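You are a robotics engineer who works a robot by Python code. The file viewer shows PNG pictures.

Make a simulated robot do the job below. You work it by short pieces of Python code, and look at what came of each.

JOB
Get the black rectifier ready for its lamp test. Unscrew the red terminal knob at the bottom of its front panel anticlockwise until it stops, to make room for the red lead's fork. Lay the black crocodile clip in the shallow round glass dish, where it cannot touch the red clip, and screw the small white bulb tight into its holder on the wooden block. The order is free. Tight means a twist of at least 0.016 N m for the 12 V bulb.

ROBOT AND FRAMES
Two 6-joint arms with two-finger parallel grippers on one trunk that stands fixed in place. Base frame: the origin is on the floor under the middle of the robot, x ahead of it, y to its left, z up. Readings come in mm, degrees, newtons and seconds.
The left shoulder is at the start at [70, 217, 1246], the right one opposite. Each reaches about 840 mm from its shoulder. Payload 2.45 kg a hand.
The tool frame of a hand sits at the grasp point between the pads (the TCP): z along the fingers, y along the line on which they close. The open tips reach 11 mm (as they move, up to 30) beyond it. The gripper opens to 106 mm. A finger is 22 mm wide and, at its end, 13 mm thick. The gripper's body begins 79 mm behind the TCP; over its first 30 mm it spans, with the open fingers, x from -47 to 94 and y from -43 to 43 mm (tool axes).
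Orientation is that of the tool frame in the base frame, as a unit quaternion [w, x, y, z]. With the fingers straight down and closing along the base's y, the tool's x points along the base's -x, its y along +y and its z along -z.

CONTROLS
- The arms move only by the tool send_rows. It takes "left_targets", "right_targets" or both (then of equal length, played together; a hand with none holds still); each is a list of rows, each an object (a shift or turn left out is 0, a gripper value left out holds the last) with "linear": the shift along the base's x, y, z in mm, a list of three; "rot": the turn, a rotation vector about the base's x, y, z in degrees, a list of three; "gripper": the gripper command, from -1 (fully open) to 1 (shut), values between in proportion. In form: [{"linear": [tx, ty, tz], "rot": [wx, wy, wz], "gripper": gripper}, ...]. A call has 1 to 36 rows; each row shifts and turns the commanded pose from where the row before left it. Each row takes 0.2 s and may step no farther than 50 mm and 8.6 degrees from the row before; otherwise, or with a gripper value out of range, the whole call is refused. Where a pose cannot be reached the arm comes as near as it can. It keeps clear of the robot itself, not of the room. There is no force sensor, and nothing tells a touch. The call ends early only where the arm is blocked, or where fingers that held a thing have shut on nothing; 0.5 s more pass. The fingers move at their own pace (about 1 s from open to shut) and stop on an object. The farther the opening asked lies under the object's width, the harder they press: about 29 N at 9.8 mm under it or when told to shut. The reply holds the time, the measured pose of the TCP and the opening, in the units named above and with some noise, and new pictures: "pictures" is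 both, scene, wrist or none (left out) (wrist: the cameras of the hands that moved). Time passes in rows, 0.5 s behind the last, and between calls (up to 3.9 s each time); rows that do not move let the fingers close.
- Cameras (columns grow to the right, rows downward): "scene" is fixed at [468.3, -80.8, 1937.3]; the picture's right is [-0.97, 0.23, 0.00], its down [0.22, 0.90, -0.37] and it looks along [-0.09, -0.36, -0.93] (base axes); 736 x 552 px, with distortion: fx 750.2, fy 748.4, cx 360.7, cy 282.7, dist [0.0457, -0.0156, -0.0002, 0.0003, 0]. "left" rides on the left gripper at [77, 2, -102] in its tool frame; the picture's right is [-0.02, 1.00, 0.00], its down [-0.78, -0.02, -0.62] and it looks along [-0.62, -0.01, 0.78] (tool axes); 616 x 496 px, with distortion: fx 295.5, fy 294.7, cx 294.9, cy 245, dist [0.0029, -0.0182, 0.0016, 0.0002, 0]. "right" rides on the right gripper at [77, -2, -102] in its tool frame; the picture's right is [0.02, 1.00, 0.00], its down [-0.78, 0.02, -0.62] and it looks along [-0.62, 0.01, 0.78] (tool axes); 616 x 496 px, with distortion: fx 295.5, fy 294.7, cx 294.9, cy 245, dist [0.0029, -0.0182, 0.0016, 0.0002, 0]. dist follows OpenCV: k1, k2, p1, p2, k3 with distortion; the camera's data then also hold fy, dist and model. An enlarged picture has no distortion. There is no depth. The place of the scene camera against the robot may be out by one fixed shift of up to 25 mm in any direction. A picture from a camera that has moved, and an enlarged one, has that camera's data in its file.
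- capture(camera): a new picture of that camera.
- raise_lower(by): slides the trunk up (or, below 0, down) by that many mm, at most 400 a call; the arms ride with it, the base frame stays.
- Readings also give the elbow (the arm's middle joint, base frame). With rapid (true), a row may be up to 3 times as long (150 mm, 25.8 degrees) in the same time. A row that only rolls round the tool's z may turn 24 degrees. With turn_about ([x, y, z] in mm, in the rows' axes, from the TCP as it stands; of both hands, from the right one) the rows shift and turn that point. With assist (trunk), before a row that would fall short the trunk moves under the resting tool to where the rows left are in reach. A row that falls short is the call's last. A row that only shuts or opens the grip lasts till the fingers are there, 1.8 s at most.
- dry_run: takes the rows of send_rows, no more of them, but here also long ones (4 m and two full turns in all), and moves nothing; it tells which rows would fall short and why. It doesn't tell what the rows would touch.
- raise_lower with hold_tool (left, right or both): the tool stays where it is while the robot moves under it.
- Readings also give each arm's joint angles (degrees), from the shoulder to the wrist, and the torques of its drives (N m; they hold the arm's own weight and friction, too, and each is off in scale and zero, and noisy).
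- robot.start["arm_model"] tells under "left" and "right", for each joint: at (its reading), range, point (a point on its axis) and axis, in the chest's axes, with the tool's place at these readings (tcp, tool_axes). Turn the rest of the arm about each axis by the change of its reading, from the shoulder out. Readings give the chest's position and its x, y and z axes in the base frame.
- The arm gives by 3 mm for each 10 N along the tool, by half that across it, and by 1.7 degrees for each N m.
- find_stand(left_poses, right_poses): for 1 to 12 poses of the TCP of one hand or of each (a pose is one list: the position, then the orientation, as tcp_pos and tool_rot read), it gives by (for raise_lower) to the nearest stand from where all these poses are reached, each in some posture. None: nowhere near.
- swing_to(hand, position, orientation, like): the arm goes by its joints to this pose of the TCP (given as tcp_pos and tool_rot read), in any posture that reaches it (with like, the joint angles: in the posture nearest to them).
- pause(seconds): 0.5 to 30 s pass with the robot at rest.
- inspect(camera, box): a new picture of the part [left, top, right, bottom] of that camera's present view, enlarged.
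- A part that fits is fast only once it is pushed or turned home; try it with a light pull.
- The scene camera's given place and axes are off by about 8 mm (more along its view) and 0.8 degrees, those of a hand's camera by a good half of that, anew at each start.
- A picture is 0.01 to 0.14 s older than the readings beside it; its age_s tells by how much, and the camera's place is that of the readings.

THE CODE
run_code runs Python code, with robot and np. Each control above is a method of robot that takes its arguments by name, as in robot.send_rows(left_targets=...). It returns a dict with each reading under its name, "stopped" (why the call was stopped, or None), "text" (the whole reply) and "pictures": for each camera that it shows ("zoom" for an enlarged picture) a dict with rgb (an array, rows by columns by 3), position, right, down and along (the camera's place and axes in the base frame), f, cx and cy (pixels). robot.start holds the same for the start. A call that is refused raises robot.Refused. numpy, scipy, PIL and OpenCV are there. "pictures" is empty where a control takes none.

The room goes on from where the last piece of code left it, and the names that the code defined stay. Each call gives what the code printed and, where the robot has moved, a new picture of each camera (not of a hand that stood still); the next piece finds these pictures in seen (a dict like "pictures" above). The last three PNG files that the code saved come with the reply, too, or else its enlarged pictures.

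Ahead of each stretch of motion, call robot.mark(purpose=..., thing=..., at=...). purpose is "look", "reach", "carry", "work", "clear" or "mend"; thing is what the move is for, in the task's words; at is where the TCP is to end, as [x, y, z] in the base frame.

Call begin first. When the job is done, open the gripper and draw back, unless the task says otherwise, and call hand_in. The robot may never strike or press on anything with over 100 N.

Request:
begin()

```text
The code runs in /workdir/runs/start0.
clock: 0.0
left_tcp_pos: [639.9, 215.6, 909.6]
left_tool_rot: [0.0, 0.0, 1.0, 0.0]
left_finger_gap: 106.0
left_joint angles: [50.3, 0.0, 0.0, 54.0, 0.0, -104.1, 0.0]
left_joint torques: [18.7, 0.41, 0.12, 6.22, -0.13, 0.13, 0.06]
left_elbow: [318.0, 215.9, 1079.2]
right_tcp_pos: [385.8, -446.9, 1184.2]
right_tool_rot: [-0.001, 0.0, 1.0, -0.001]
right_finger_gap: 106.0
right_joint angles: [19.2, 101.2, 0.0, 106.7, 106.2, -105.2, 16.9]
right_joint torques: [7.87, 12.65, 0.59, -1.84, -0.06, 0.06, 0.1]
right_elbow: [80.3, -510.9, 1310.7]
trunk travel left (down, up): [-719.0, 221.0]
chest position: [3.2, -2.1, 1245.7]
chest axes: [[1.0, 0.0002, -0.003], [-0.0002, 1.0, 0.0012], [0.003, -0.0012, 1.0]]
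at 0 s; pictures: scene, right, left
```

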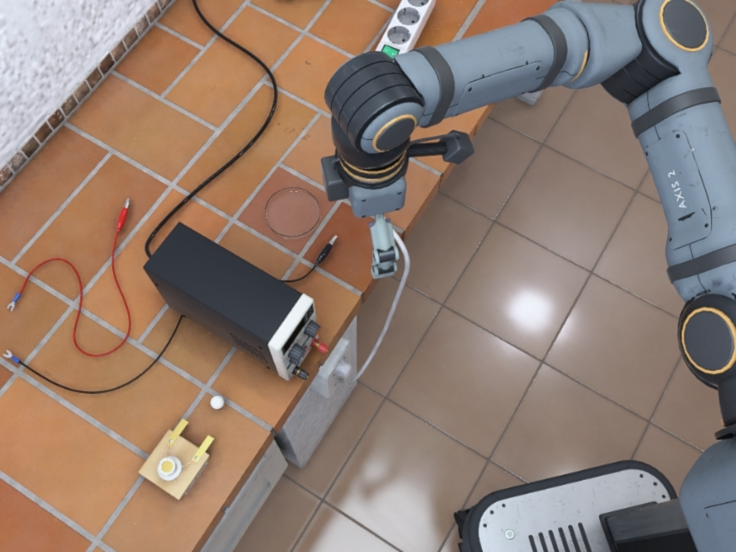

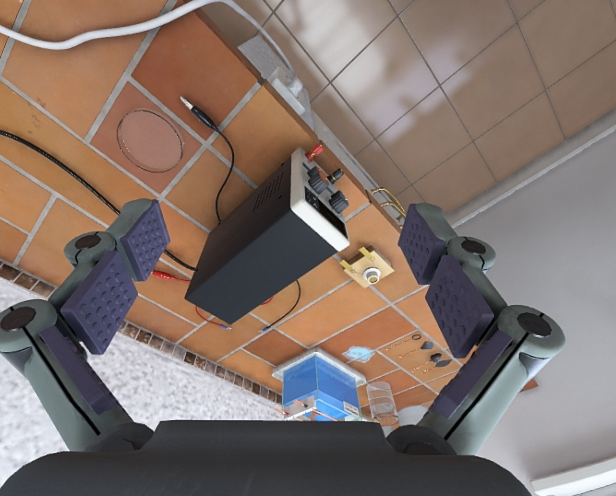

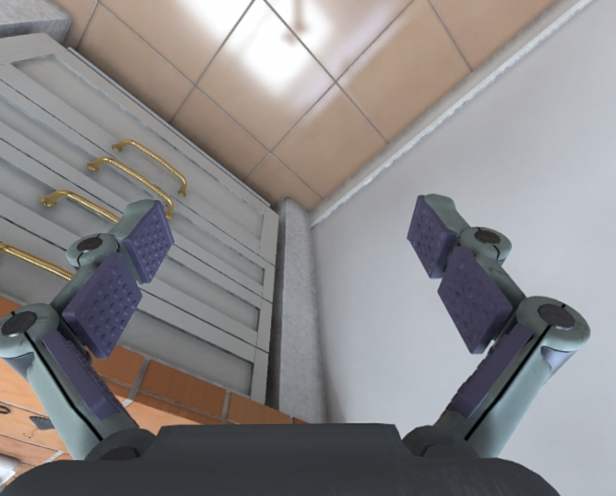

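```python
import json
print(robot.start.keys())
print(robot.start['text'])
print(json.dumps(robot.start['arm_model'],default=lambda o:o.tolist() if hasattr(o,'tolist') else str(o)))
for k,p in robot.start['pictures'].items():
    print(k,{a:b for a,b in p.items() if a!='rgb'})
from PIL import Image
def sv(p,n):
    Image.fromarray(p['rgb']).save(n)
Z={}
def insp(cam,box,n):
    r=robot.inspect(camera=cam,box=box)
    p=r['pictures']['zoom']; Z[n]=p; sv(p,n+'.png')
    print(n,p['rgb'].shape,{a:b for a,b in p.items() if a!='rgb'})
    return p
insp('scene',[250,280,370,400],'s_panel')
insp('scene',[125,385,245,505],'s_bulb')
insp('scene',[245,175,365,295],'s_dish')
```

```text
dict_keys(['stopped', 'text', 'clock', 'left_tcp_pos', 'left_tool_rot', 'left_finger_gap', 'left_joint angles', 'left_joint torques', 'left_elbow', 'right_tcp_pos', 'right_tool_rot', 'right_finger_gap', 'right_joint angles', 'right_joint torques', 'right_elbow', 'trunk travel left (down, up)', 'chest position', 'chest axes', 'pictures', 'arm_model'])
clock: 0.0
left_tcp_pos: [639.9, 215.6, 909.6]
left_tool_rot: [0.0, 0.0, 1.0, 0.0]
left_finger_gap: 106.0
left_joint angles: [50.3, 0.0, 0.0, 54.0, 0.0, -104.1, 0.0]
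left_joint torques: [18.7, 0.41, 0.12, 6.22, -0.13, 0.13, 0.06]
left_elbow: [318.0, 215.9, 1079.2]
right_tcp_pos: [385.8, -446.9, 1184.2]
right_tool_rot: [-0.001, 0.0, 1.0, -0.001]
right_finger_gap: 106.0
right_joint angles: [19.2, 101.2, 0.0, 106.7, 106.2, -105.2, 16.9]
right_joint torques: [7.87, 12.65, 0.59, -1.84, -0.06, 0.06, 0.1]
right_elbow: [80.3, -510.9, 1310.7]
trunk travel left (down, up): [-719.0, 221.0]
chest position: [3.2, -2.1, 1245.7]
chest axes: [[1.0, 0.0002, -0.003], [-0.0002, 1.0, 0.0012], [0.003, -0.0012, 1.0]]
{"left": {"at": [50.27, 0.04, 0.0, 53.95, 0.05, -104.11, -0.01], "range": [[-66.0, 170.0], [-23.0, 147.0], [0.0, 0.0], [2.0, 144.0], [-164.0, 164.0], [-115.0, 55.0], [-172.0, 172.0]], "point": [[66.2, 149.2, 0.5], [66.2, 218.2, 0.4], [135.1, 218.2, -56.5], [314.5, 218.2, -166.3], [421.8, 218.2, -169.3], [634.2, 218.4, -114.8], [634.4, 218.3, -169.8]], "axis": [[0.0, -1.0, 0.0012], [0.6368, 0.0009, 0.771], [0.0, 0.0, 0.0], [0.0005, -1.0, 0.0008], [-0.9686, -0.0007, -0.2487], [0.0003, -1.0, 0.0016], [-0.005, 0.0016, 1.0]], "slides": [false, false, false, false, false, false, false], "tcp": [635.2, 218.1, -331.8], "tool_axes": [[-1.0, -0.0002, -0.005], [-0.0002, 1.0, -0.0016], [0.005, -0.0016, -1.0]]}, "right": {"at": [19.24, 101.23, 0.0, 106.65, 106.24, -105.16, 16.91], "range": [[-66.0, 170.0], [-23.0, 147.0], [0.0, 0.0], [2.0, 144.0], [-164.0, 164.0], [-115.0, 55.0], [-172.0, 172.0]], "point": [[66.2, -146.2, 0.8], [66.2, -215.2, 0.9], [60.5, -302.7, 17.4], [74.9, -507.0, 65.8], [176.2, -505.7, 101.2], [378.3, -444.1, 159.4], [378.6, -444.1, 104.4]], "axis": [[0.0, -1.0, 0.0012], [-0.9431, -0.0004, -0.3324], [0.0, 0.0, 0.0], [-0.326, 0.1959, 0.9248], [0.9221, 0.2814, 0.2655], [0.2911, -0.9567, 0.003], [0.0048, -0.0017, -1.0]], "slides": [false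, false, false, false, false, false, false], "tcp": [379.4, -444.4, -57.6], "tool_axes": [[-1.0, -0.0002, -0.0048], [-0.0002, 1.0, -0.0017], [0.0048, -0.0017, -1.0]]}}
scene {'position': array([ 468.3,  -80.8, 1937.3]), 'right': array([-0.9723,  0.2339,  0.    ]), 'down': array([ 0.2171,  0.9022, -0.3726]), 'along': array([-0.0872, -0.3623, -0.928 ]), 'f': 750.2, 'cx': 360.7, 'cy': 282.7, 'fy': 748.4, 'dist': array([ 0.0457, -0.0156, -0.0002,  0.0003,  0.    ]), 'model': 'radial', 'age_s': 0.052}
right {'position': array([ 310. , -448.5, 1285.1]), 'right': array([-2.100e-02,  9.998e-01,  6.000e-04]), 'down': array([0.7837, 0.0161, 0.621 ]), 'along': array([ 0.6208,  0.0135, -0.7838]), 'f': 295.5, 'cx': 294.9, 'cy': 245.0, 'fy': 294.7, 'dist': array([ 0.0029, -0.0182,  0.0016,  0.0002,  0.    ]), 'model': 'radial', 'age_s': 0.022}
left {'position': array([ 563.5,  216.7, 1012. ]), 'right': array([2.170e-02, 9.998e-01, 7.000e-04]), 'down': array([ 0.7845, -0.0174,  0.62  ]), 'along': array([ 0.6198, -0.0129, -0.7847]), 'f': 295.5, 'cx': 294.9, 'cy': 245.0, 'fy': 294.7, 'dist': array([ 0.0029, -0.0182,  0.0016,  0.0002,  0.    ]), 'model': 'radial', 'age_s': 0.046}
s_panel (550, 736, 3) {'position': array([ 468.3,  -80.8, 1937.3]), 'right': array([-0.9723,  0.2339,  0.    ]), 'down': array([ 0.2171,  0.9022, -0.3726]), 'along': array([-0.0872, -0.3623, -0.928 ]), 'f': 3435.4, 'cx': 599.8, 'cy': 12.4, 'age_s': 0.052}
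s_bulb (550, 736, 3) {'position': array([ 468.3,  -80.8, 1937.3]), 'right': array([-0.9723,  0.2339,  0.    ]), 'down': array([ 0.2171,  0.9022, -0.3726]), 'along': array([-0.0872, -0.3623, -0.928 ]), 'f': 3447.2, 'cx': 1171.5, 'cy': -469.0, 'age_s': 0.052}
s_dish (550, 736, 3) {'position': array([ 468.3,  -80.8, 1937.3]), 'right': array([-0.9723,  0.2339,  0.    ]), 'down': array([ 0.2171,  0.9022, -0.3726]), 'along': array([-0.0872, -0.3623, -0.928 ]), 'f': 3437.8, 'cx': 622.9, 'cy': 493.9, 'age_s': 0.052}
at 0 s; pictures: s_panel.png, s_bulb.png, s_dish.png
```

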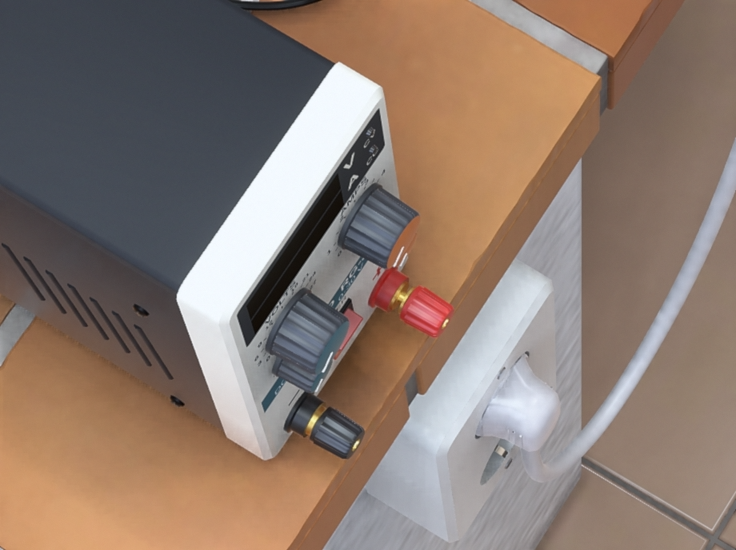

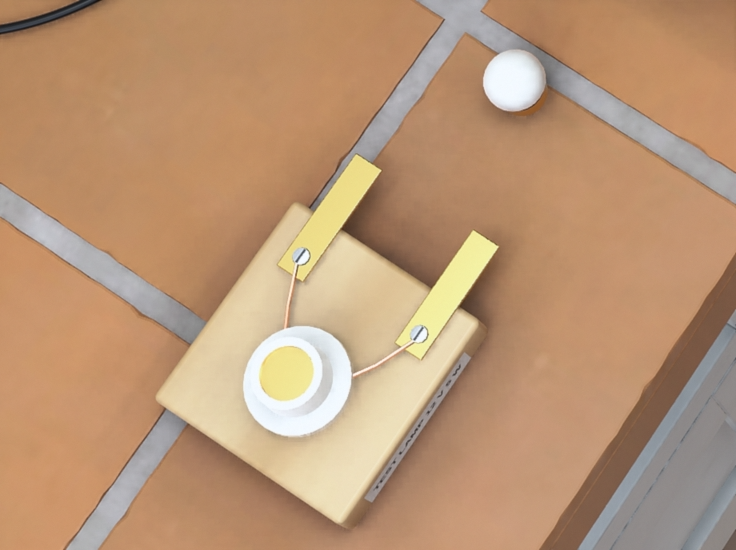

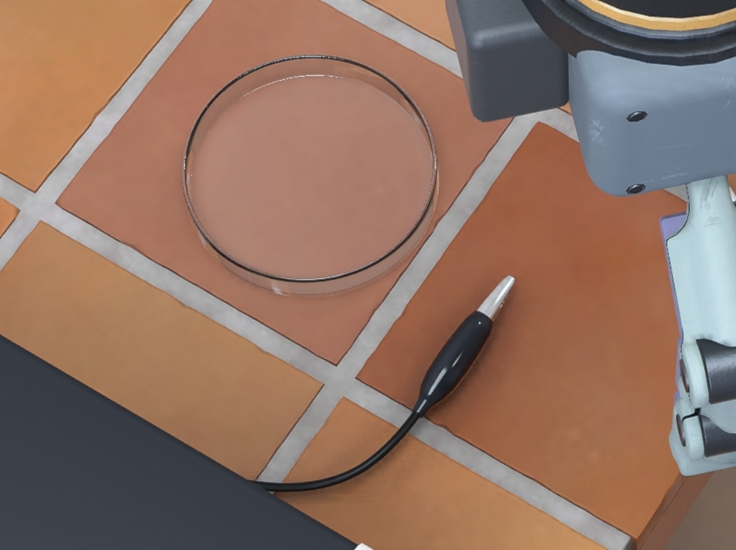

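```python
insp('right',[275,125,375,225],'r_panel')
insp('right',[315,215,415,305],'r_bulb')
insp('right',[105,75,245,195],'r_dish')
```

```text
r_panel (500, 616, 3) {'position': array([ 310. , -448.5, 1285.1]), 'right': array([-2.100e-02,  9.998e-01,  6.000e-04]), 'down': array([0.7837, 0.0161, 0.621 ]), 'along': array([ 0.6208,  0.0135, -0.7838]), 'f': 1470.8, 'cx': 157.8, 'cy': 600.1, 'age_s': 0.022}
r_bulb (500, 616, 3) {'position': array([ 310. , -448.5, 1285.1]), 'right': array([-2.100e-02,  9.998e-01,  6.000e-04]), 'down': array([0.7837, 0.0161, 0.621 ]), 'along': array([ 0.6208,  0.0135, -0.7838]), 'f': 1637.8, 'cx': -80.5, 'cy': 167.2, 'age_s': 0.022}
r_dish (500, 616, 3) {'position': array([ 310. , -448.5, 1285.1]), 'right': array([-2.100e-02,  9.998e-01,  6.000e-04]), 'down': array([0.7837, 0.0161, 0.621 ]), 'along': array([ 0.6208,  0.0135, -0.7838]), 'f': 1207.0, 'cx': 802.0, 'cy': 705.2, 'age_s': 0.022}
at 0 s; pictures: r_panel.png, r_bulb.png, r_dish.png
```

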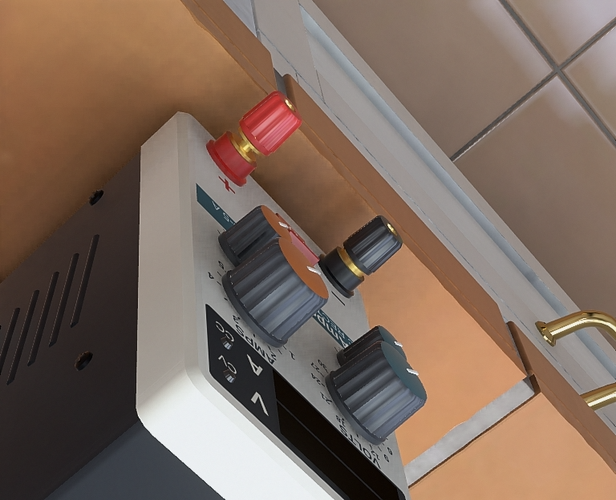

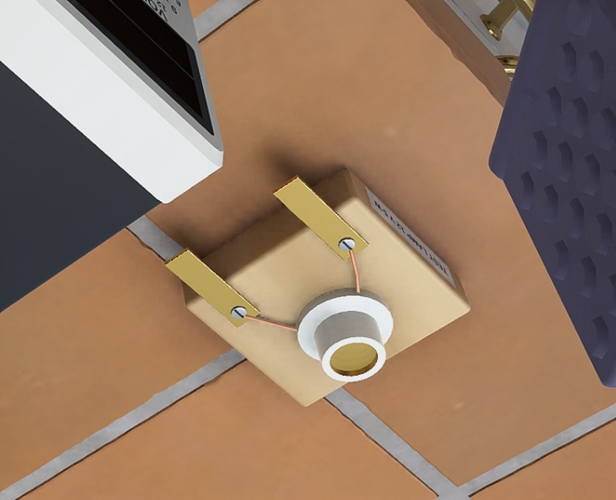

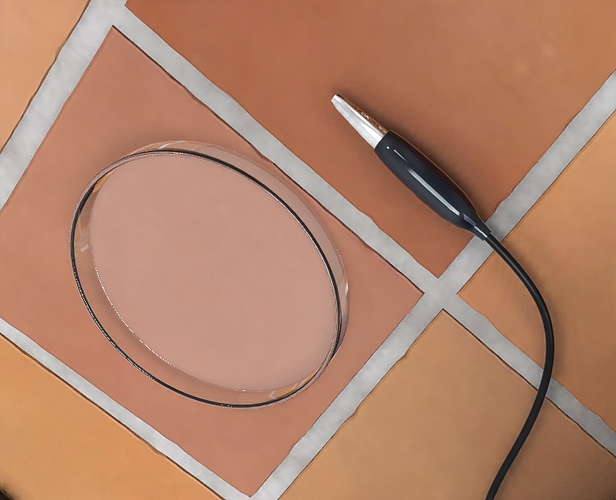

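```python
import cv2
from scipy.spatial.transform import Rotation as Rot
np.set_printoptions(precision=3,suppress=True)
def ray(p,u,v):
    if 'dist' in p and p.get('dist') is not None:
        K=np.array([[p['f'],0,p['cx']],[0,p.get('fy',p['f']),p['cy']],[0,0,1.]])
        x,y=cv2.undistortPoints(np.array([[[u,v]]],float),K,np.array(p['dist'],float))[0,0]
    else:
        x=(u-p['cx'])/p['f']; y=(v-p['cy'])/p['f']
    d=x*np.array(p['right'])+y*np.array(p['down'])+np.array(p['along'])
    return np.array(p['position'],float),d/np.linalg.norm(d)
def tri(*rs):
    A=np.zeros((3,3));b=np.zeros(3)
    for o,d in rs:
        M=np.eye(3)-np.outer(d,d);A+=M;b+=M@o
    x=np.linalg.solve(A,b)
    return x,[round(float(np.linalg.norm(np.cross(x-o,d))),1) for o,d in rs]
def onz(r,z):
    o,d=r; return o+d*(z-o[2])/d[2]
def proj(p,X):
    X=np.array(X,float)-p['position']
    c=np.array([X@p['right'],X@p['down'],X@p['along']])
    x,y=c[0]/c[2],c[1]/c[2]
    if p.get('dist') is not None:
        k1,k2,p1,p2,k3=p['dist'];r2=x*x+y*y;s=1+k1*r2+k2*r2*r2
        x,y=x*s+2*p1*x*y+p2*(r2+2*x*x),y*s+p1*(r2+2*y*y)+2*p2*x*y
    return np.array([p['cx']+p['f']*x,p['cy']+p.get('fy',p['f'])*y])
pairs={
'redtip':(('s_panel',445,323),('r_panel',290,103)),
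'blktip':(('s_panel',356,444),('r_panel',391,227)),
'screwA':(('s_bulb',301,256),('r_bulb',239,312)),
'screwB':(('s_bulb',419,334),('r_bulb',347,244)),
'holder':(('s_bulb',286.5,373),('r_bulb',353.5,359)),
'stripA1':(('s_bulb',357,155),('r_bulb',166,265)),
'stripB2':(('s_bulb',499,247),('r_bulb',297,177)),
'cliptip':(('s_dish',511,278),('r_dish',335,98)),
'clipend':(('s_dish',418,413),('r_dish',487,236)),
'tileA':(('s_dish',356,378),('r_dish',438,277)),
'tileB':(('s_dish',338,365),('r_dish',423,292)),
'tileC':(('s_dish',56,203),('r_dish',250,496)),
'tileD':(('s_dish',515,116),('r_dish',113,26)),
}
for k,(a,b) in pairs.items():
    print(k,*tri(ray(Z[a[0]],*a[1:]),ray(Z[b[0]],*b[1:])))
insp('scene',[195,380,240,425],'s_bulb2')
insp('scene',[0,170,260,430],'s_leads')
insp('right',[150,130,400,340],'r_all')
```

```text
redtip [ 447.176 -404.546  885.049] [6.9, 6.9]
blktip [ 482.896 -372.612  884.35 ] [6.8, 6.8]
screwA [ 685.619 -328.411  881.339] [5.4, 5.4]
screwB [ 655.009 -297.065  880.315] [5.8, 5.8]
holder [ 691.874 -291.623  896.41 ] [5.5, 5.5]
stripA1 [ 664.428 -355.302  881.757] [5.6, 5.6]
stripB2 [ 627.472 -317.643  879.901] [6.1, 6.1]
cliptip [ 390.65  -578.018  895.924] [6.0, 6.0]
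clipend [ 431.686 -541.427  886.239] [6.3, 6.3]
tileA [ 448.343 -561.728  878.935] [5.8, 5.8]
tileB [ 453.116 -567.166  880.393] [5.7, 5.7]
tileC [ 533.132 -647.096  880.816] [3.5, 3.5]
tileD [ 374.344 -635.354  899.288] [5.3, 5.3]
s_bulb2 (550, 736, 3) {'position': array([ 468.3,  -80.8, 1937.3]), 'right': array([-0.972,  0.234,  0.   ]), 'down': array([ 0.217,  0.902, -0.373]), 'along': array([-0.087, -0.362, -0.928]), 'f': 9161.0, 'cx': 2112.4, 'cy': -1187.6, 'age_s': 0.052}
s_leads (550, 736, 3) {'position': array([ 468.3,  -80.8, 1937.3]), 'right': array([-0.972,  0.234,  0.   ]), 'down': array([ 0.217,  0.902, -0.373]), 'along': array([-0.087, -0.362, -0.928]), 'f': 1587.4, 'cx': 803.4, 'cy': 238.5, 'age_s': 0.052}
r_all (500, 616, 3) {'position': array([ 310. , -448.5, 1285.1]), 'right': array([-0.021,  1.   ,  0.001]), 'down': array([0.784, 0.016, 0.621]), 'along': array([ 0.621,  0.013, -0.784]), 'f': 700.9, 'cx': 355.5, 'cy': 274.8, 'age_s': 0.022}
at 0 s; pictures: s_bulb2.png, s_leads.png, r_all.png
```

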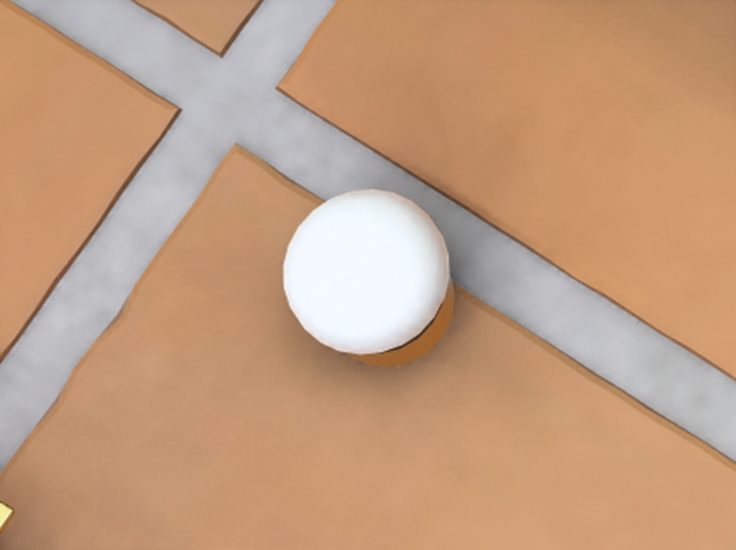

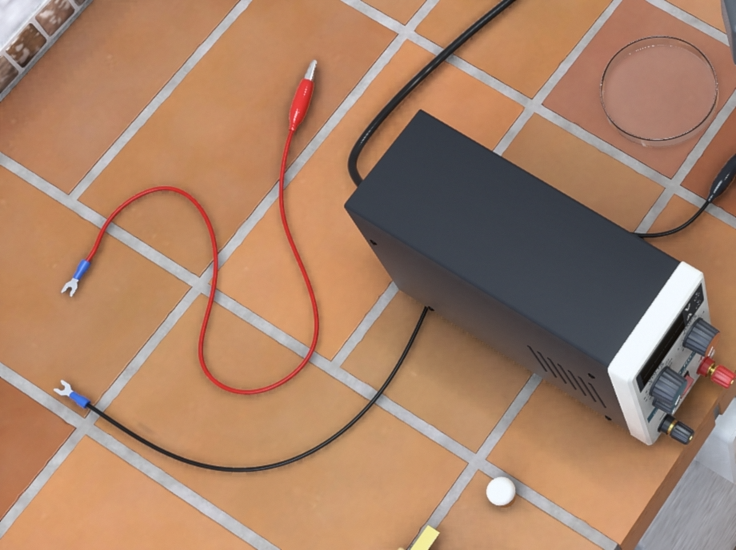

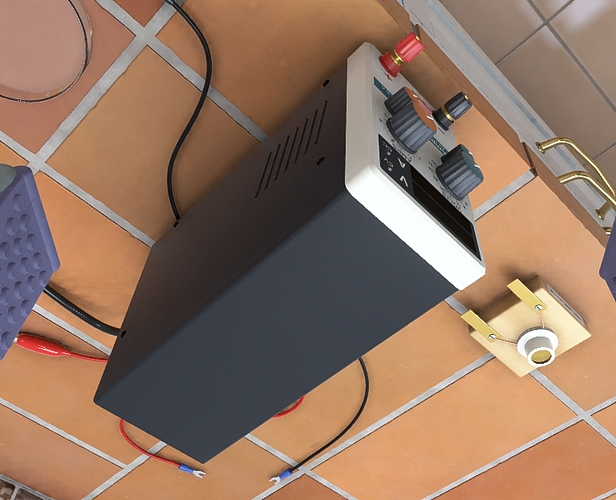

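```python
import time
def mosaic(cam,n=3):
    """list of undistorted zoom pictures covering the view"""
    W,H=(736,552) if cam=='scene' else (616,496)
    out=[]
    for i in range(n):
        for j in range(n):
            b=[max(0,int(W*i/n)-8),max(0,int(H*j/n)-6),min(W,int(W*(i+1)/n)+8),min(H,int(H*(j+1)/n)+6)]
            out.append(robot.inspect(camera=cam,box=b)['pictures']['zoom'])
    return out
def merge(ps,cam,s=3):
    W,H,f,cx,cy=(736,552,750.2,360.7,282.7) if cam=='scene' else (616,496,295.5,294.9,245.)
    P={k:np.mean([p[k] for p in ps],0) for k in ('position','right','down','along')}
    P.update(f=f*s,cx=cx*s,cy=cy*s,cam=cam)
    acc=np.zeros((H*s,W*s,3),np.float32);w=np.zeros((H*s,W*s),np.float32)
    for p in ps:
        k=P['f']/p['f']
        M=np.array([[k,0,P['cx']-k*p['cx']],[0,k,P['cy']-k*p['cy']]])
        m=np.zeros(p['rgb'].shape[:2],np.float32);m[2:-2,2:-2]=1
        mm=cv2.warpAffine(m,M,(W*s,H*s))
        acc+=cv2.warpAffine(p['rgb'].astype(np.float32),M,(W*s,H*s),flags=cv2.INTER_CUBIC)*mm[...,None];w+=mm
    P['rgb']=np.clip(acc/np.maximum(w,1e-6)[...,None],0,255).astype(np.uint8)
    return P
t=time.time()
V={}
V['s0']=merge(mosaic('scene'),'scene');V['r0']=merge(mosaic('right'),'right')
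print(time.time()-t)
for i in range(3):
    r=robot.capture(camera='right');print(r['text'],r['pictures']['right']['position'])
def ortho(P,z,x0=250,x1=950,y0=-900,y1=-150,res=0.5):
    xs=np.arange(x0,x1,res);ys=np.arange(y0,y1,res)
    X,Y=np.meshgrid(xs,ys[::-1])
    D=np.stack([X,Y,np.full_like(X,z)],-1)-P['position']
    c=D@P['along']
    u=P['cx']+P['f']*(D@P['right'])/c;v=P['cy']+P['f']*(D@P['down'])/c
    u[c<=0]=-1e4
    return cv2.remap(P['rgb'],u.astype(np.float32),v.astype(np.float32),cv2.INTER_LINEAR)
a=ortho(V['s0'],860,res=1.);b=ortho(V['r0'],860,res=1.)
Image.fromarray(np.hstack([a,b])).save('o.png')
sv(V['r0'],'r0.png')
```

```text
21.049880743026733
taken [ 310.  -448.5 1285.1]
taken [ 310.  -448.5 1285.1]
taken [ 310.  -448.5 1285.1]
at 0 s; pictures: o.png, r0.png
```

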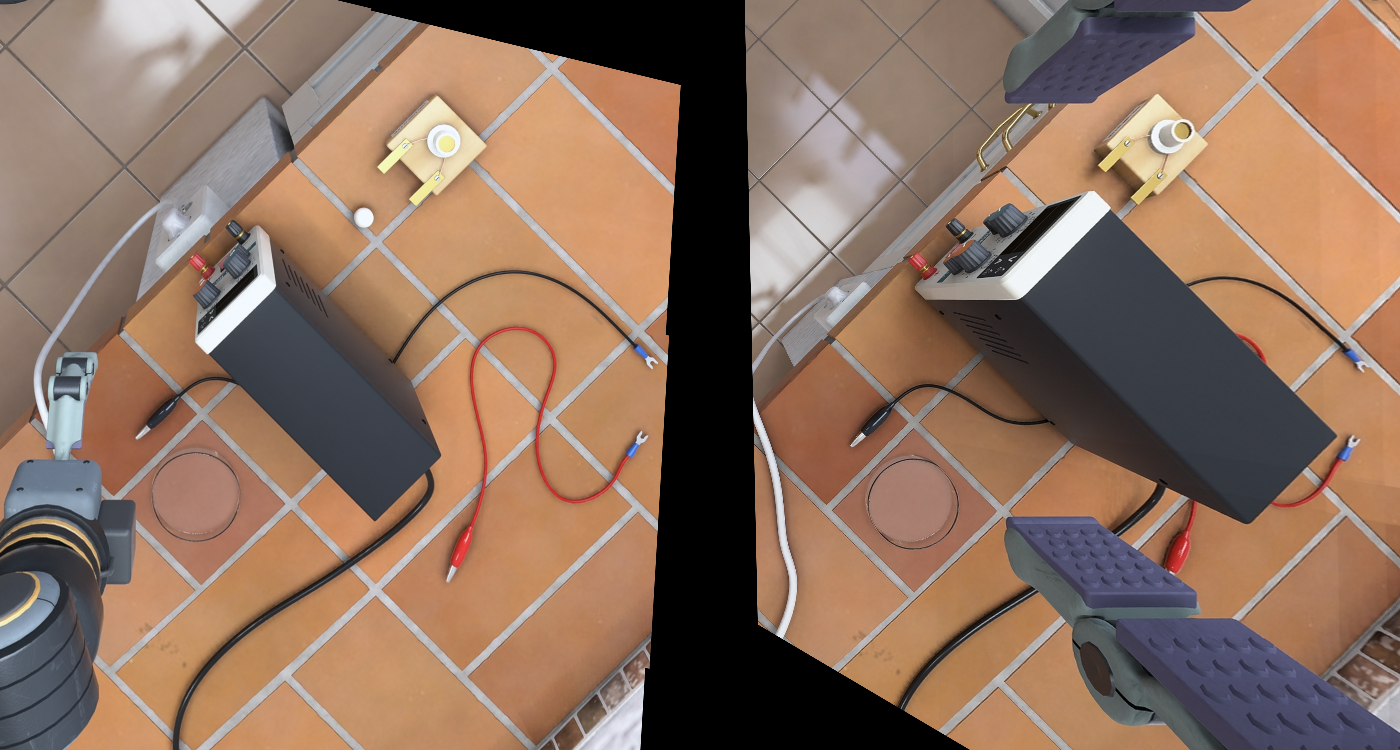

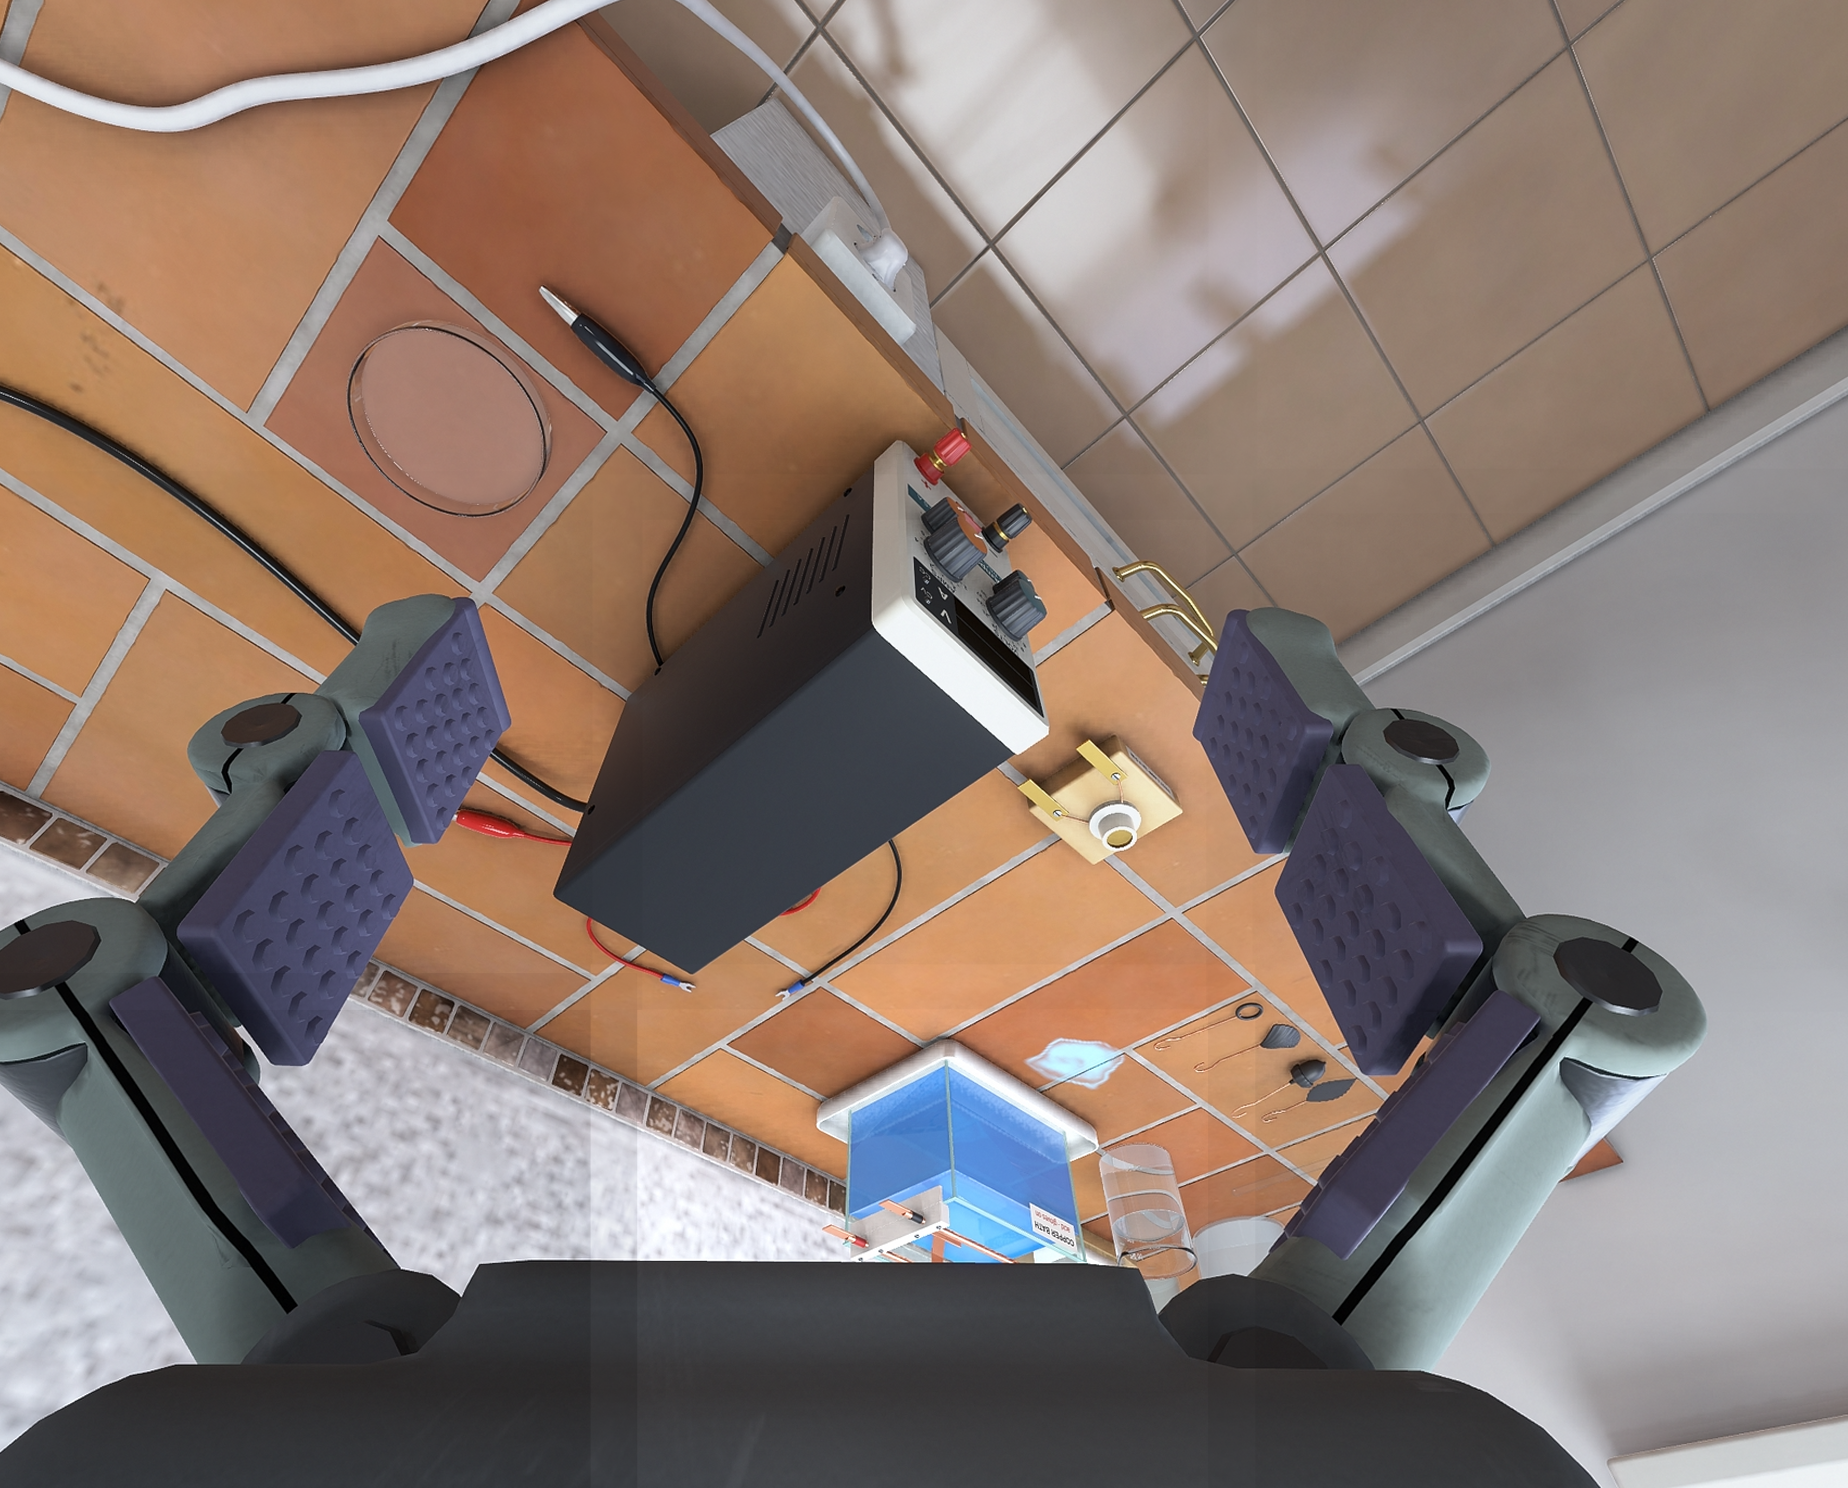

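```python
from scipy.optimize import least_squares
def q2R(q): return Rot.from_quat([q[1],q[2],q[3],q[0]]).as_matrix()
def R2q(R):
    q=Rot.from_matrix(R).as_quat();return [float(q[3]),float(q[0]),float(q[1]),float(q[2])]
def camR(p):
    M=np.stack([p['right'],p['down'],p['along']],1);u,s,vt=np.linalg.svd(M);return u@vt
st=robot.start
Rt0=q2R(st['right_tool_rot']);pr=st['pictures']['right']
print('cam in tool',Rt0.T@(pr['position']-np.array(st['right_tcp_pos'])));print(Rt0.T@camR(pr))
CAL={'scene':np.zeros(6),'right':np.zeros(6),'zt':865.,'view':{}}
def cor(p,cam=None,name=None,C=None):
    C=C or CAL
    cam=cam or p['cam'];d=C[cam].copy()
    name=name or p.get('view')
    if name in C['view']: d=d+C['view'][name]
    R=camR(p);q=dict(p)
    q['position']=p['position']+R@d[:3]
    R2=R@Rot.from_rotvec(np.radians(d[3:])).as_matrix()
    q['right'],q['down'],q['along']=R2.T
    return q
for k in V: V[k]['view']=k
def patch(P,c,half,res):
    g=np.arange(-half,half+1)*res
    X,Y=np.meshgrid(c[0]+g,c[1]+g)
    D=np.stack([X,Y,np.full_like(X,c[2])],-1)-P['position']
    cc=D@P['along']
    u=P['cx']+P['f']*(D@P['right'])/cc;v=P['cy']+P['f']*(D@P['down'])/cc
    u[cc<=0]=-1e4
    return cv2.remap(P['rgb'],u.astype(np.float32),v.astype(np.float32),cv2.INTER_LINEAR)
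def feat(im,floor=False):
    im=im.astype(np.float32)+5
    if floor:
        g=np.log(im.mean(2));return cv2.GaussianBlur(g,(0,0),1.5)-cv2.GaussianBlur(g,(0,0),6)
    g=np.log(im[...,2]/im[...,0]);return cv2.GaussianBlur(g,(0,0),1.5)
def match(Pa,Pb,c,search=30,floor=False,size=16):
    res=2. if floor else .4;h=30 if floor else int(size/res);s=int(search/res)
    A=feat(patch(Pa,c,h,res),floor);B=feat(patch(Pb,c,h+s,res),floor)
    if A.std()<1e-3: return c,0
    m=cv2.matchTemplate(B,A,cv2.TM_CCOEFF_NORMED)
    j,i=np.unravel_index(m.argmax(),m.shape)
    if not(0<i<m.shape[1]-1 and 0<j<m.shape[0]-1): return c,0
    n=m[j-1:j+2,i-1:i+2].astype(float)
    g=np.array([n[1,2]-n[1,0],n[2,1]-n[0,1]])/2
    Hh=np.array([[n[1,2]+n[1,0]-2*n[1,1],(n[2,2]+n[0,0]-n[0,2]-n[2,0])/4],[0,n[2,1]+n[0,1]-2*n[1,1]]]);Hh[1,0]=Hh[0,1]
    try:d=np.clip(-np.linalg.solve(Hh,g),-1,1)
    except: d=np.zeros(2)
    return np.array([c[0]+(i+d[0]-s)*res,c[1]+(j+d[1]-s)*res,c[2]]),float(m.max())
J=[(200,413),(290,503),(200,590),(378,240),(552,72),(108,668),(290,675),(375,590),(467,675),(552,415),(466,326),(645,325),(640,503),(160,640)]
PTS={};OBS={}
for i,(u,v) in enumerate(J):
    c=np.array([250+u,-151-v,860.]);n='T%d'%i
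    PTS[n]=c;OBS[(n,'s0')]=proj(V['s0'],c)
    m,sc=match(V['s0'],V['r0'],c)
    print(n,c,m-c,round(sc,2))
    if sc>.85: OBS[(n,'r0')]=proj(V['r0'],m)
a=ortho(V['s0'],0,-300,700,-900,200,res=2.);b=ortho(V['r0'],0,-300,700,-900,200,res=2.)
Image.fromarray(np.hstack([a,b])).save('o.png')
```

```text
cam in tool [  76.002   -1.802 -100.745]
[[ 0.021 -0.782 -0.622]
 [ 1.     0.015  0.015]
 [-0.003 -0.623  0.783]]
T0 [ 450. -564.  860.] [11.613 -8.414  0.   ] 1.0
T1 [ 540. -654.  860.] [11.32  -6.859  0.   ] 0.86
T2 [ 450. -741.  860.] [12.743 -7.128  0.   ] 0.99
T3 [ 628. -391.  860.] [-21.525  17.515   0.   ] 0.24
T4 [ 802. -223.  860.] [ 5.07  -8.779  0.   ] 0.99
T5 [ 358. -819.  860.] [ -1.178 -14.006   0.   ] 1.0
T6 [ 540. -826.  860.] [13.052 -6.077  0.   ] 0.99
T7 [ 625. -741.  860.] [ -9.044 -25.468   0.   ] 0.58
T8 [ 717. -826.  860.] [0. 0. 0.] 0
T9 [ 802. -566.  860.] [22.405 -8.825  0.   ] 0.32
T10 [ 716. -477.  860.] [0. 0. 0.] 0
T11 [ 895. -476.  860.] [ 6.351 -5.187  0.   ] 0.99
T12 [ 890. -654.  860.] [ 8.198 -3.906  0.   ] 0.99
T13 [ 410. -791.  860.] [13.515 -7.317  0.   ] 0.99
at 0 s; pictures: o.png
```

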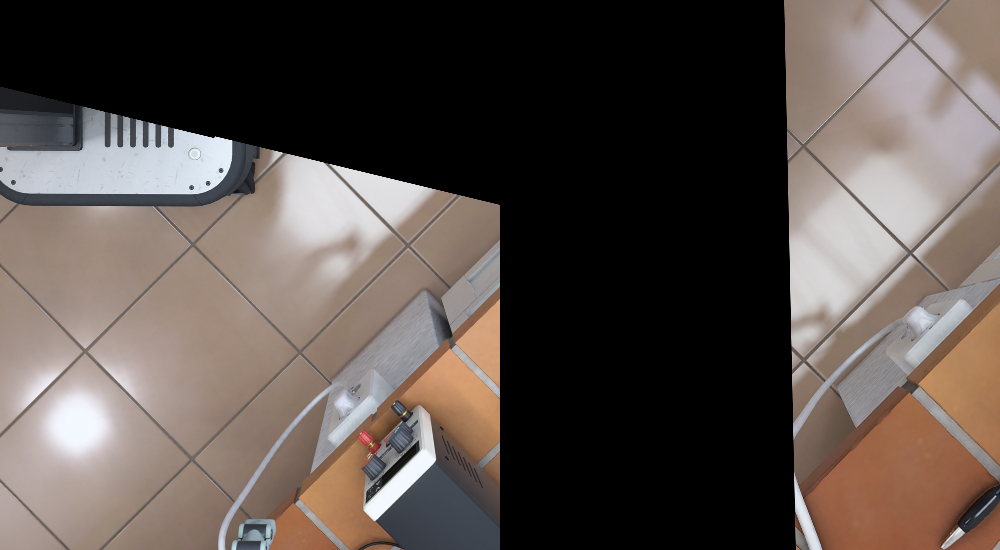

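```python
OBS.pop(('T5','r0'));OBS.pop(('T1','r0'))
for n,c in (('F0',[516,-294,0]),('F1',[300,-508,0])):
    c=np.array(c,float);PTS[n]=c;OBS[(n,'s0')]=proj(V['s0'],c)
    m,sc=match(V['s0'],V['r0'],c,search=50,floor=True);print(n,m-c,sc)
    if sc>.5:OBS[(n,'r0')]=proj(V['r0'],m)
def toV(view,p,u,v):
    o,d=ray(p,u,v);return proj(V[view],V[view]['position']+d*500)
for k,(a,b) in pairs.items():
    if k.startswith('tile'): continue
    PTS[k]=tri(ray(Z[a[0]],*a[1:]),ray(Z[b[0]],*b[1:]))[0]
    OBS[(k,'s0')]=toV('s0',Z[a[0]],*a[1:]);OBS[(k,'r0')]=toV('r0',Z[b[0]],*b[1:])
EXTRA=[]
def BA(verbose=True):
    names=[n for n in PTS if sum(1 for k in OBS if k[0]==n)>=2]
    views=[v for v in V if V[v]['cam']=='right' and any(k[1]==v for k in OBS)]
    x0=list(CAL['scene'])+list(CAL['right'])+[CAL['zt']]
    for v in views: x0+=list(CAL['view'].get(v,np.zeros(6)))
    idx={}
    for n in names:
        idx[n]=len(x0);x0+=list(PTS[n][:2] if n[0] in 'TF' else PTS[n])
    obs=[k for k in OBS if k[0] in names]
    def un(x):
        C={'scene':x[:6],'right':x[6:12],'zt':x[12],'view':{v:x[13+6*i:19+6*i] for i,v in enumerate(views)}}
        P={n:(np.array([x[i],x[i+1],x[12] if n[0]=='T' else 0]) if n[0] in 'TF' else x[i:i+3]) for n,i in idx.items()}
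        return C,P
    def f(x):
        C,P=un(x);cv={v:cor(V[v],C=C) for v in set(k[1] for k in obs)}
        r=[(proj(cv[v],P[n])-OBS[(n,v)])/(0.7 if n[0]=='T' else 1.5) for n,v in obs]
        r+=[C['scene']/[14,14,16,.5,.5,.5],C['right']/[2.5,2.5,3.5,.3,.3,.3]]
        r+=[C['view'][v]/[.3,.3,.3,.06,.06,.06] for v in views]
        r+=[e(C) for e in EXTRA]
        return np.concatenate(r)
    s=least_squares(f,np.array(x0),loss='soft_l1',f_scale=2.)
    C,P=un(s.x);CAL.update(C);PTS.update(P)
    sd=np.sqrt(np.diag(np.linalg.pinv(s.jac.T@s.jac)))
    print('scene',C['scene'],sd[:6]);print('right',C['right'],sd[6:12]);print('zt',C['zt'],sd[12])
    res=s.fun[:2*len(obs)].reshape(-1,2)
    print('rms',np.sqrt((res**2).mean()),'bad',[(k,r.round(1)) for k,r in zip(obs,res) if np.linalg.norm(r)>3])
    if verbose:
        for v in views: print(v,C['view'][v])
        for n in names:
            if n[0] not in 'TF':print(n,P[n].round(1))
    return dict(zip(obs,np.linalg.norm(res,axis=1)))
BA();
def ov(a,b,z=None,**k):
    z=z or CAL['zt']
    A=ortho(cor(V[a]),z,**k);B=ortho(cor(V[b]),z,**k)
    Image.fromarray((A//2+B//2)).save('o.png')
ov('s0','r0',res=.7)
```

```text
F0 [  4.331 -14.758   0.   ] 0.6740636825561523
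F1 [0. 0. 0.] 0
scene [-13.573  -4.09   13.804   0.103   0.048  -0.369] [5.153 5.825 7.93  0.236 0.23  0.26 ]
right [ 0.327  0.002 -1.016 -0.032  0.024  0.106] [2.478 2.466 3.442 0.157 0.2   0.222]
zt 862.782007377084 5.141273372610289
rms 0.11868714211334641 bad []
r0 [ 0.005  0.    -0.007 -0.001  0.001  0.004]
redtip [ 451.8 -408.5  887.3]
blktip [ 487.  -376.7  887.4]
screwA [ 688.2 -332.2  884.3]
screwB [ 657.2 -301.3  884.3]
holder [ 693.7 -295.7  900.2]
stripA1 [ 667.6 -358.9  883.8]
stripB2 [ 630.2 -321.7  883.3]
cliptip [ 397.9 -591.5  872.3]
clipend [ 439.  -549.8  872.8]
at 0 s; pictures: o.png
```

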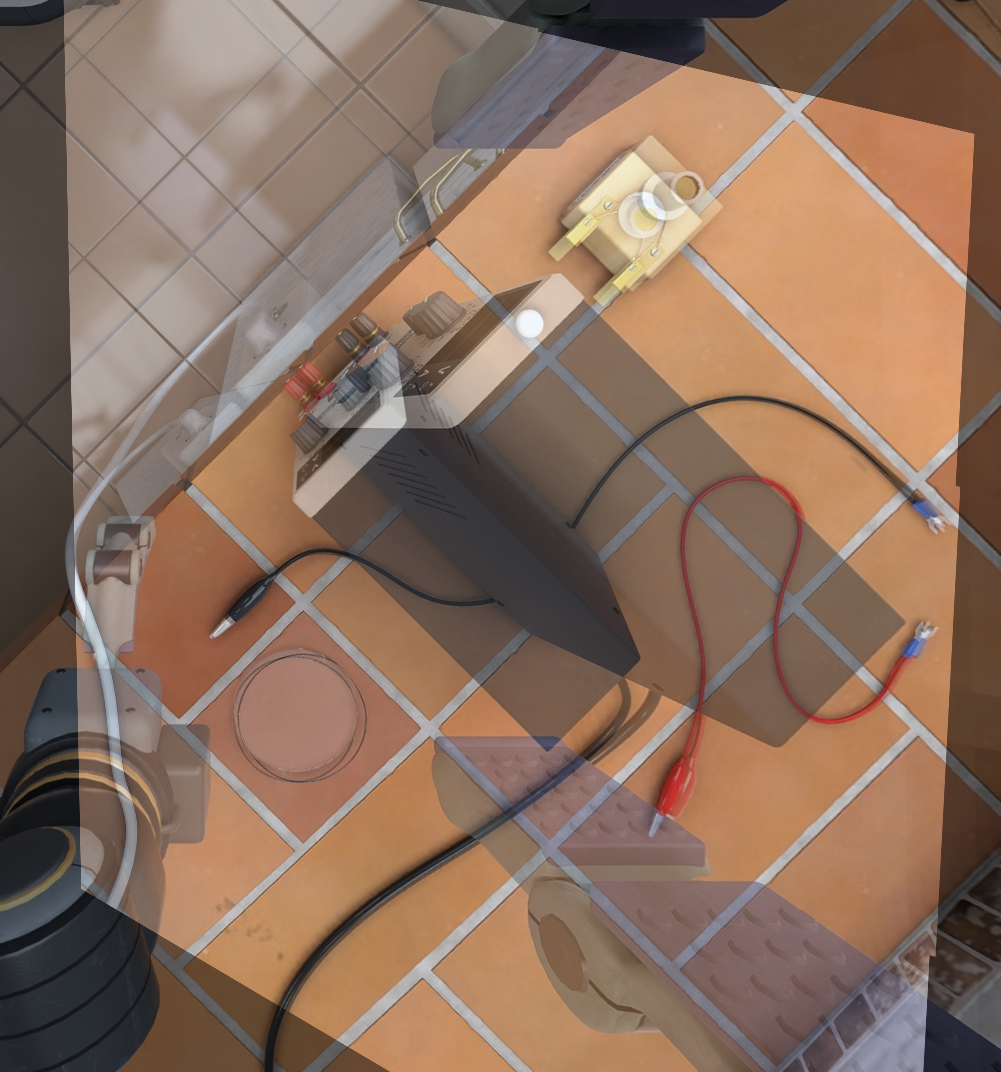

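```python
AM=st['arm_model']['right']
q0=np.array(AM['at']);RNG=np.array(AM['range']);AX=np.array(AM['axis']);PT=np.array(AM['point'])
CH=np.array(st['chest position']);CR=np.array(st['chest axes']).T
ACT=[0,1,3,4,5,6]
def fk(q,dz=0,pts=False):
    R=np.eye(3);t=np.zeros(3);L=[]
    for i in range(7):
        L.append(CH+[0,0,dz]+CR@(R@PT[i]+t))
        if i==2: continue
        Ri=Rot.from_rotvec(AX[i]/np.linalg.norm(AX[i])*np.radians(q[i]-q0[i])).as_matrix()
        t=t+R@(PT[i]-Ri@PT[i]);R=R@Ri
    p=CH+[0,0,dz]+CR@(R@np.array(AM['tcp'])+t);Rt=CR@R@np.array(AM['tool_axes']).T
    return (p,Rt,L) if pts else (p,Rt)
def ik(p,R,qi,dz=0):
    def f(x):
        q=np.zeros(7);q[ACT]=x;a,B=fk(q,dz)
        return np.r_[a-p,5*np.degrees(Rot.from_matrix(B@R.T).as_rotvec())]
    s=least_squares(f,np.clip(np.array(qi,float)[ACT],RNG[ACT,0]+.01,RNG[ACT,1]-.01),bounds=(RNG[ACT,0],RNG[ACT,1]),max_nfev=60)
    q=np.zeros(7);q[ACT]=s.x;return q,np.linalg.norm(s.fun)
def allik(p,R,dz=0,n=14):
    rs=np.random.RandomState(0);out=[]
    for k in range(n):
        q,e=ik(p,R,q0 if k==0 else rs.uniform(RNG[:,0],RNG[:,1]),dz)
        if e<.5 and not any(np.abs(q-o).max()<2 for o in out): out.append(q)
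    return out
RD=np.diag([-1.,1,-1])
def Rz(a): return Rot.from_euler('z',a,degrees=True).as_matrix()
def down(yaw): return Rz(yaw)@RD
def horiz(n,roll):
    z=-np.array(n,float);z/=np.linalg.norm(z);x=np.array([0,0,1.]);x=x-z*(x@z);x/=np.linalg.norm(x)
    return np.stack([x,np.cross(z,x),z],1)@Rz(roll)
nK=np.array([-.67,.742,0])
poses={'clip':([421,-567,880],down(45)),'dish':([457,-652,885],down(70)),'bulb':([620,-372,895],down(0)),'holder':([694,-296,920],down(0)),'holder_up':([694,-296,960],down(0)),'knob':([452,-408,887],horiz(nK,0))}
for k,(p,R) in poses.items():
    print(k,robot.find_stand(right_poses=[list(p)+R2q(R)])['text'])
    for dz in (0,-100):
        print('  ',dz,[q.round(0).tolist() for q in allik(np.array(p,float),R,dz,8)])
print(robot.find_stand(right_poses=[list(p)+R2q(R) for p,R in poses.values()])['text'])
```

```text
clip by: -100.0
   0 [[4.0, 64.0, 0.0, 78.0, 63.0, -89.0, -55.0]]
   -100 [[3.0, 79.0, 0.0, 85.0, 78.0, -92.0, -50.0]]
dish by: -100.0
   0 [[37.0, 51.0, 0.0, 42.0, 39.0, -92.0, -105.0]]
   -100 [[41.0, 57.0, 0.0, 52.0, 41.0, -105.0, -102.0]]
bulb by: -100.0
   0 [[49.0, 17.0, 0.0, 50.0, 11.0, -100.0, -11.0]]
   -100 [[55.0, 18.0, 0.0, 57.0, 11.0, -114.0, -11.0]]
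holder by: None
   0 []
   -100 []
holder_up by: None
   0 []
   -100 []
knob by: 0.0
   0 [[-21.0, 7.0, 0.0, 103.0, -90.0, -50.0, -80.0], [-21.0, 7.0, 0.0, 103.0, 90.0, 50.0, 100.0]]
   -100 [[-23.0, 11.0, 0.0, 122.0, -73.0, -55.0, -101.0], [-23.0, 11.0, 0.0, 122.0, 107.0, 55.0, 79.0]]
by: None
at 0 s; pictures: scene
```

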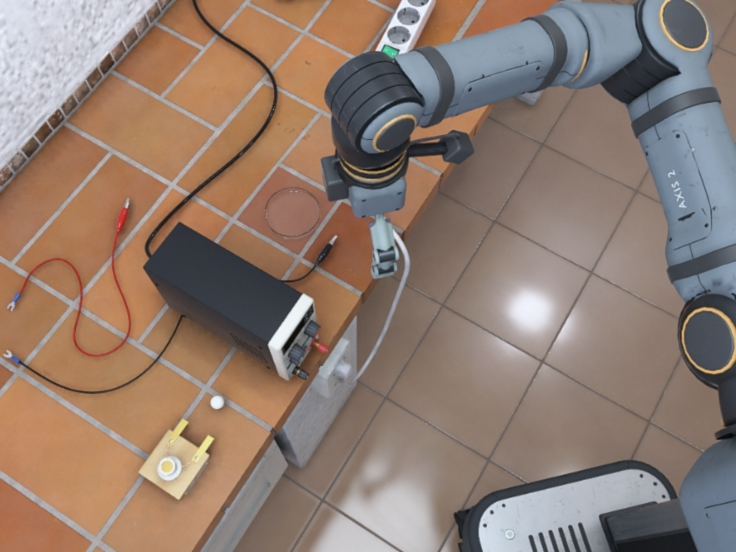

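```python
insp('right',[100,190,200,290],'padL')
insp('right',[375,192,475,292],'padR')
insp('scene',[345,190,425,290],'s_grip')
p0=np.array(st['right_tcp_pos'])
r=robot.dry_run(right_targets=[{'linear':list(np.array([694,-296,1000])-p0)},{'linear':[0,0,-80]}]);print(r['text'])
for e in (2,6,10,15,20,25,30,40):
    q=np.array([60,10,0,e,0,-90,0.]);p,R,L=fk(q,pts=True);print(e,np.linalg.norm(L[5]-L[1]))
```

```text
padL (500, 616, 3) {'position': array([ 310. , -448.5, 1285.1]), 'right': array([-0.021,  1.   ,  0.001]), 'down': array([0.784, 0.016, 0.621]), 'along': array([ 0.621,  0.013, -0.784]), 'f': 1469.4, 'cx': 1029.9, 'cy': 276.3, 'age_s': 0.022}
padR (500, 616, 3) {'position': array([ 310. , -448.5, 1285.1]), 'right': array([-0.021,  1.   ,  0.001]), 'down': array([0.784, 0.016, 0.621]), 'along': array([ 0.621,  0.013, -0.784]), 'f': 1472.1, 'cx': -341.0, 'cy': 266.3, 'age_s': 0.022}
s_grip (550, 736, 3) {'position': array([ 468.3,  -80.8, 1937.3]), 'right': array([-0.972,  0.234,  0.   ]), 'down': array([ 0.217,  0.902, -0.373]), 'along': array([-0.087, -0.362, -0.928]), 'f': 4120.2, 'cx': 234.4, 'cy': 510.0, 'age_s': 0.052}
right hand would fall short: row 1, 2 (row 1: joint 2 at its end (1 is at the shoulder); short by 239.0 mm and 0.0 degrees; no clear posture reaches the last pose from here; it does with the tool turned by [0.0, -30.0, 0.0] degrees about the base axes; with assist the robot looks for a place from which the rows are in reach)
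2 620.8498511661389
6 622.159429345335
10 622.7121908989335
15 622.3379270448188
20 620.7808639029305
25 618.0439795788582
30 614.1325090079404
40 602.817972408644
at 0 s; pictures: scene, padL.png, padR.png, s_grip.png
```

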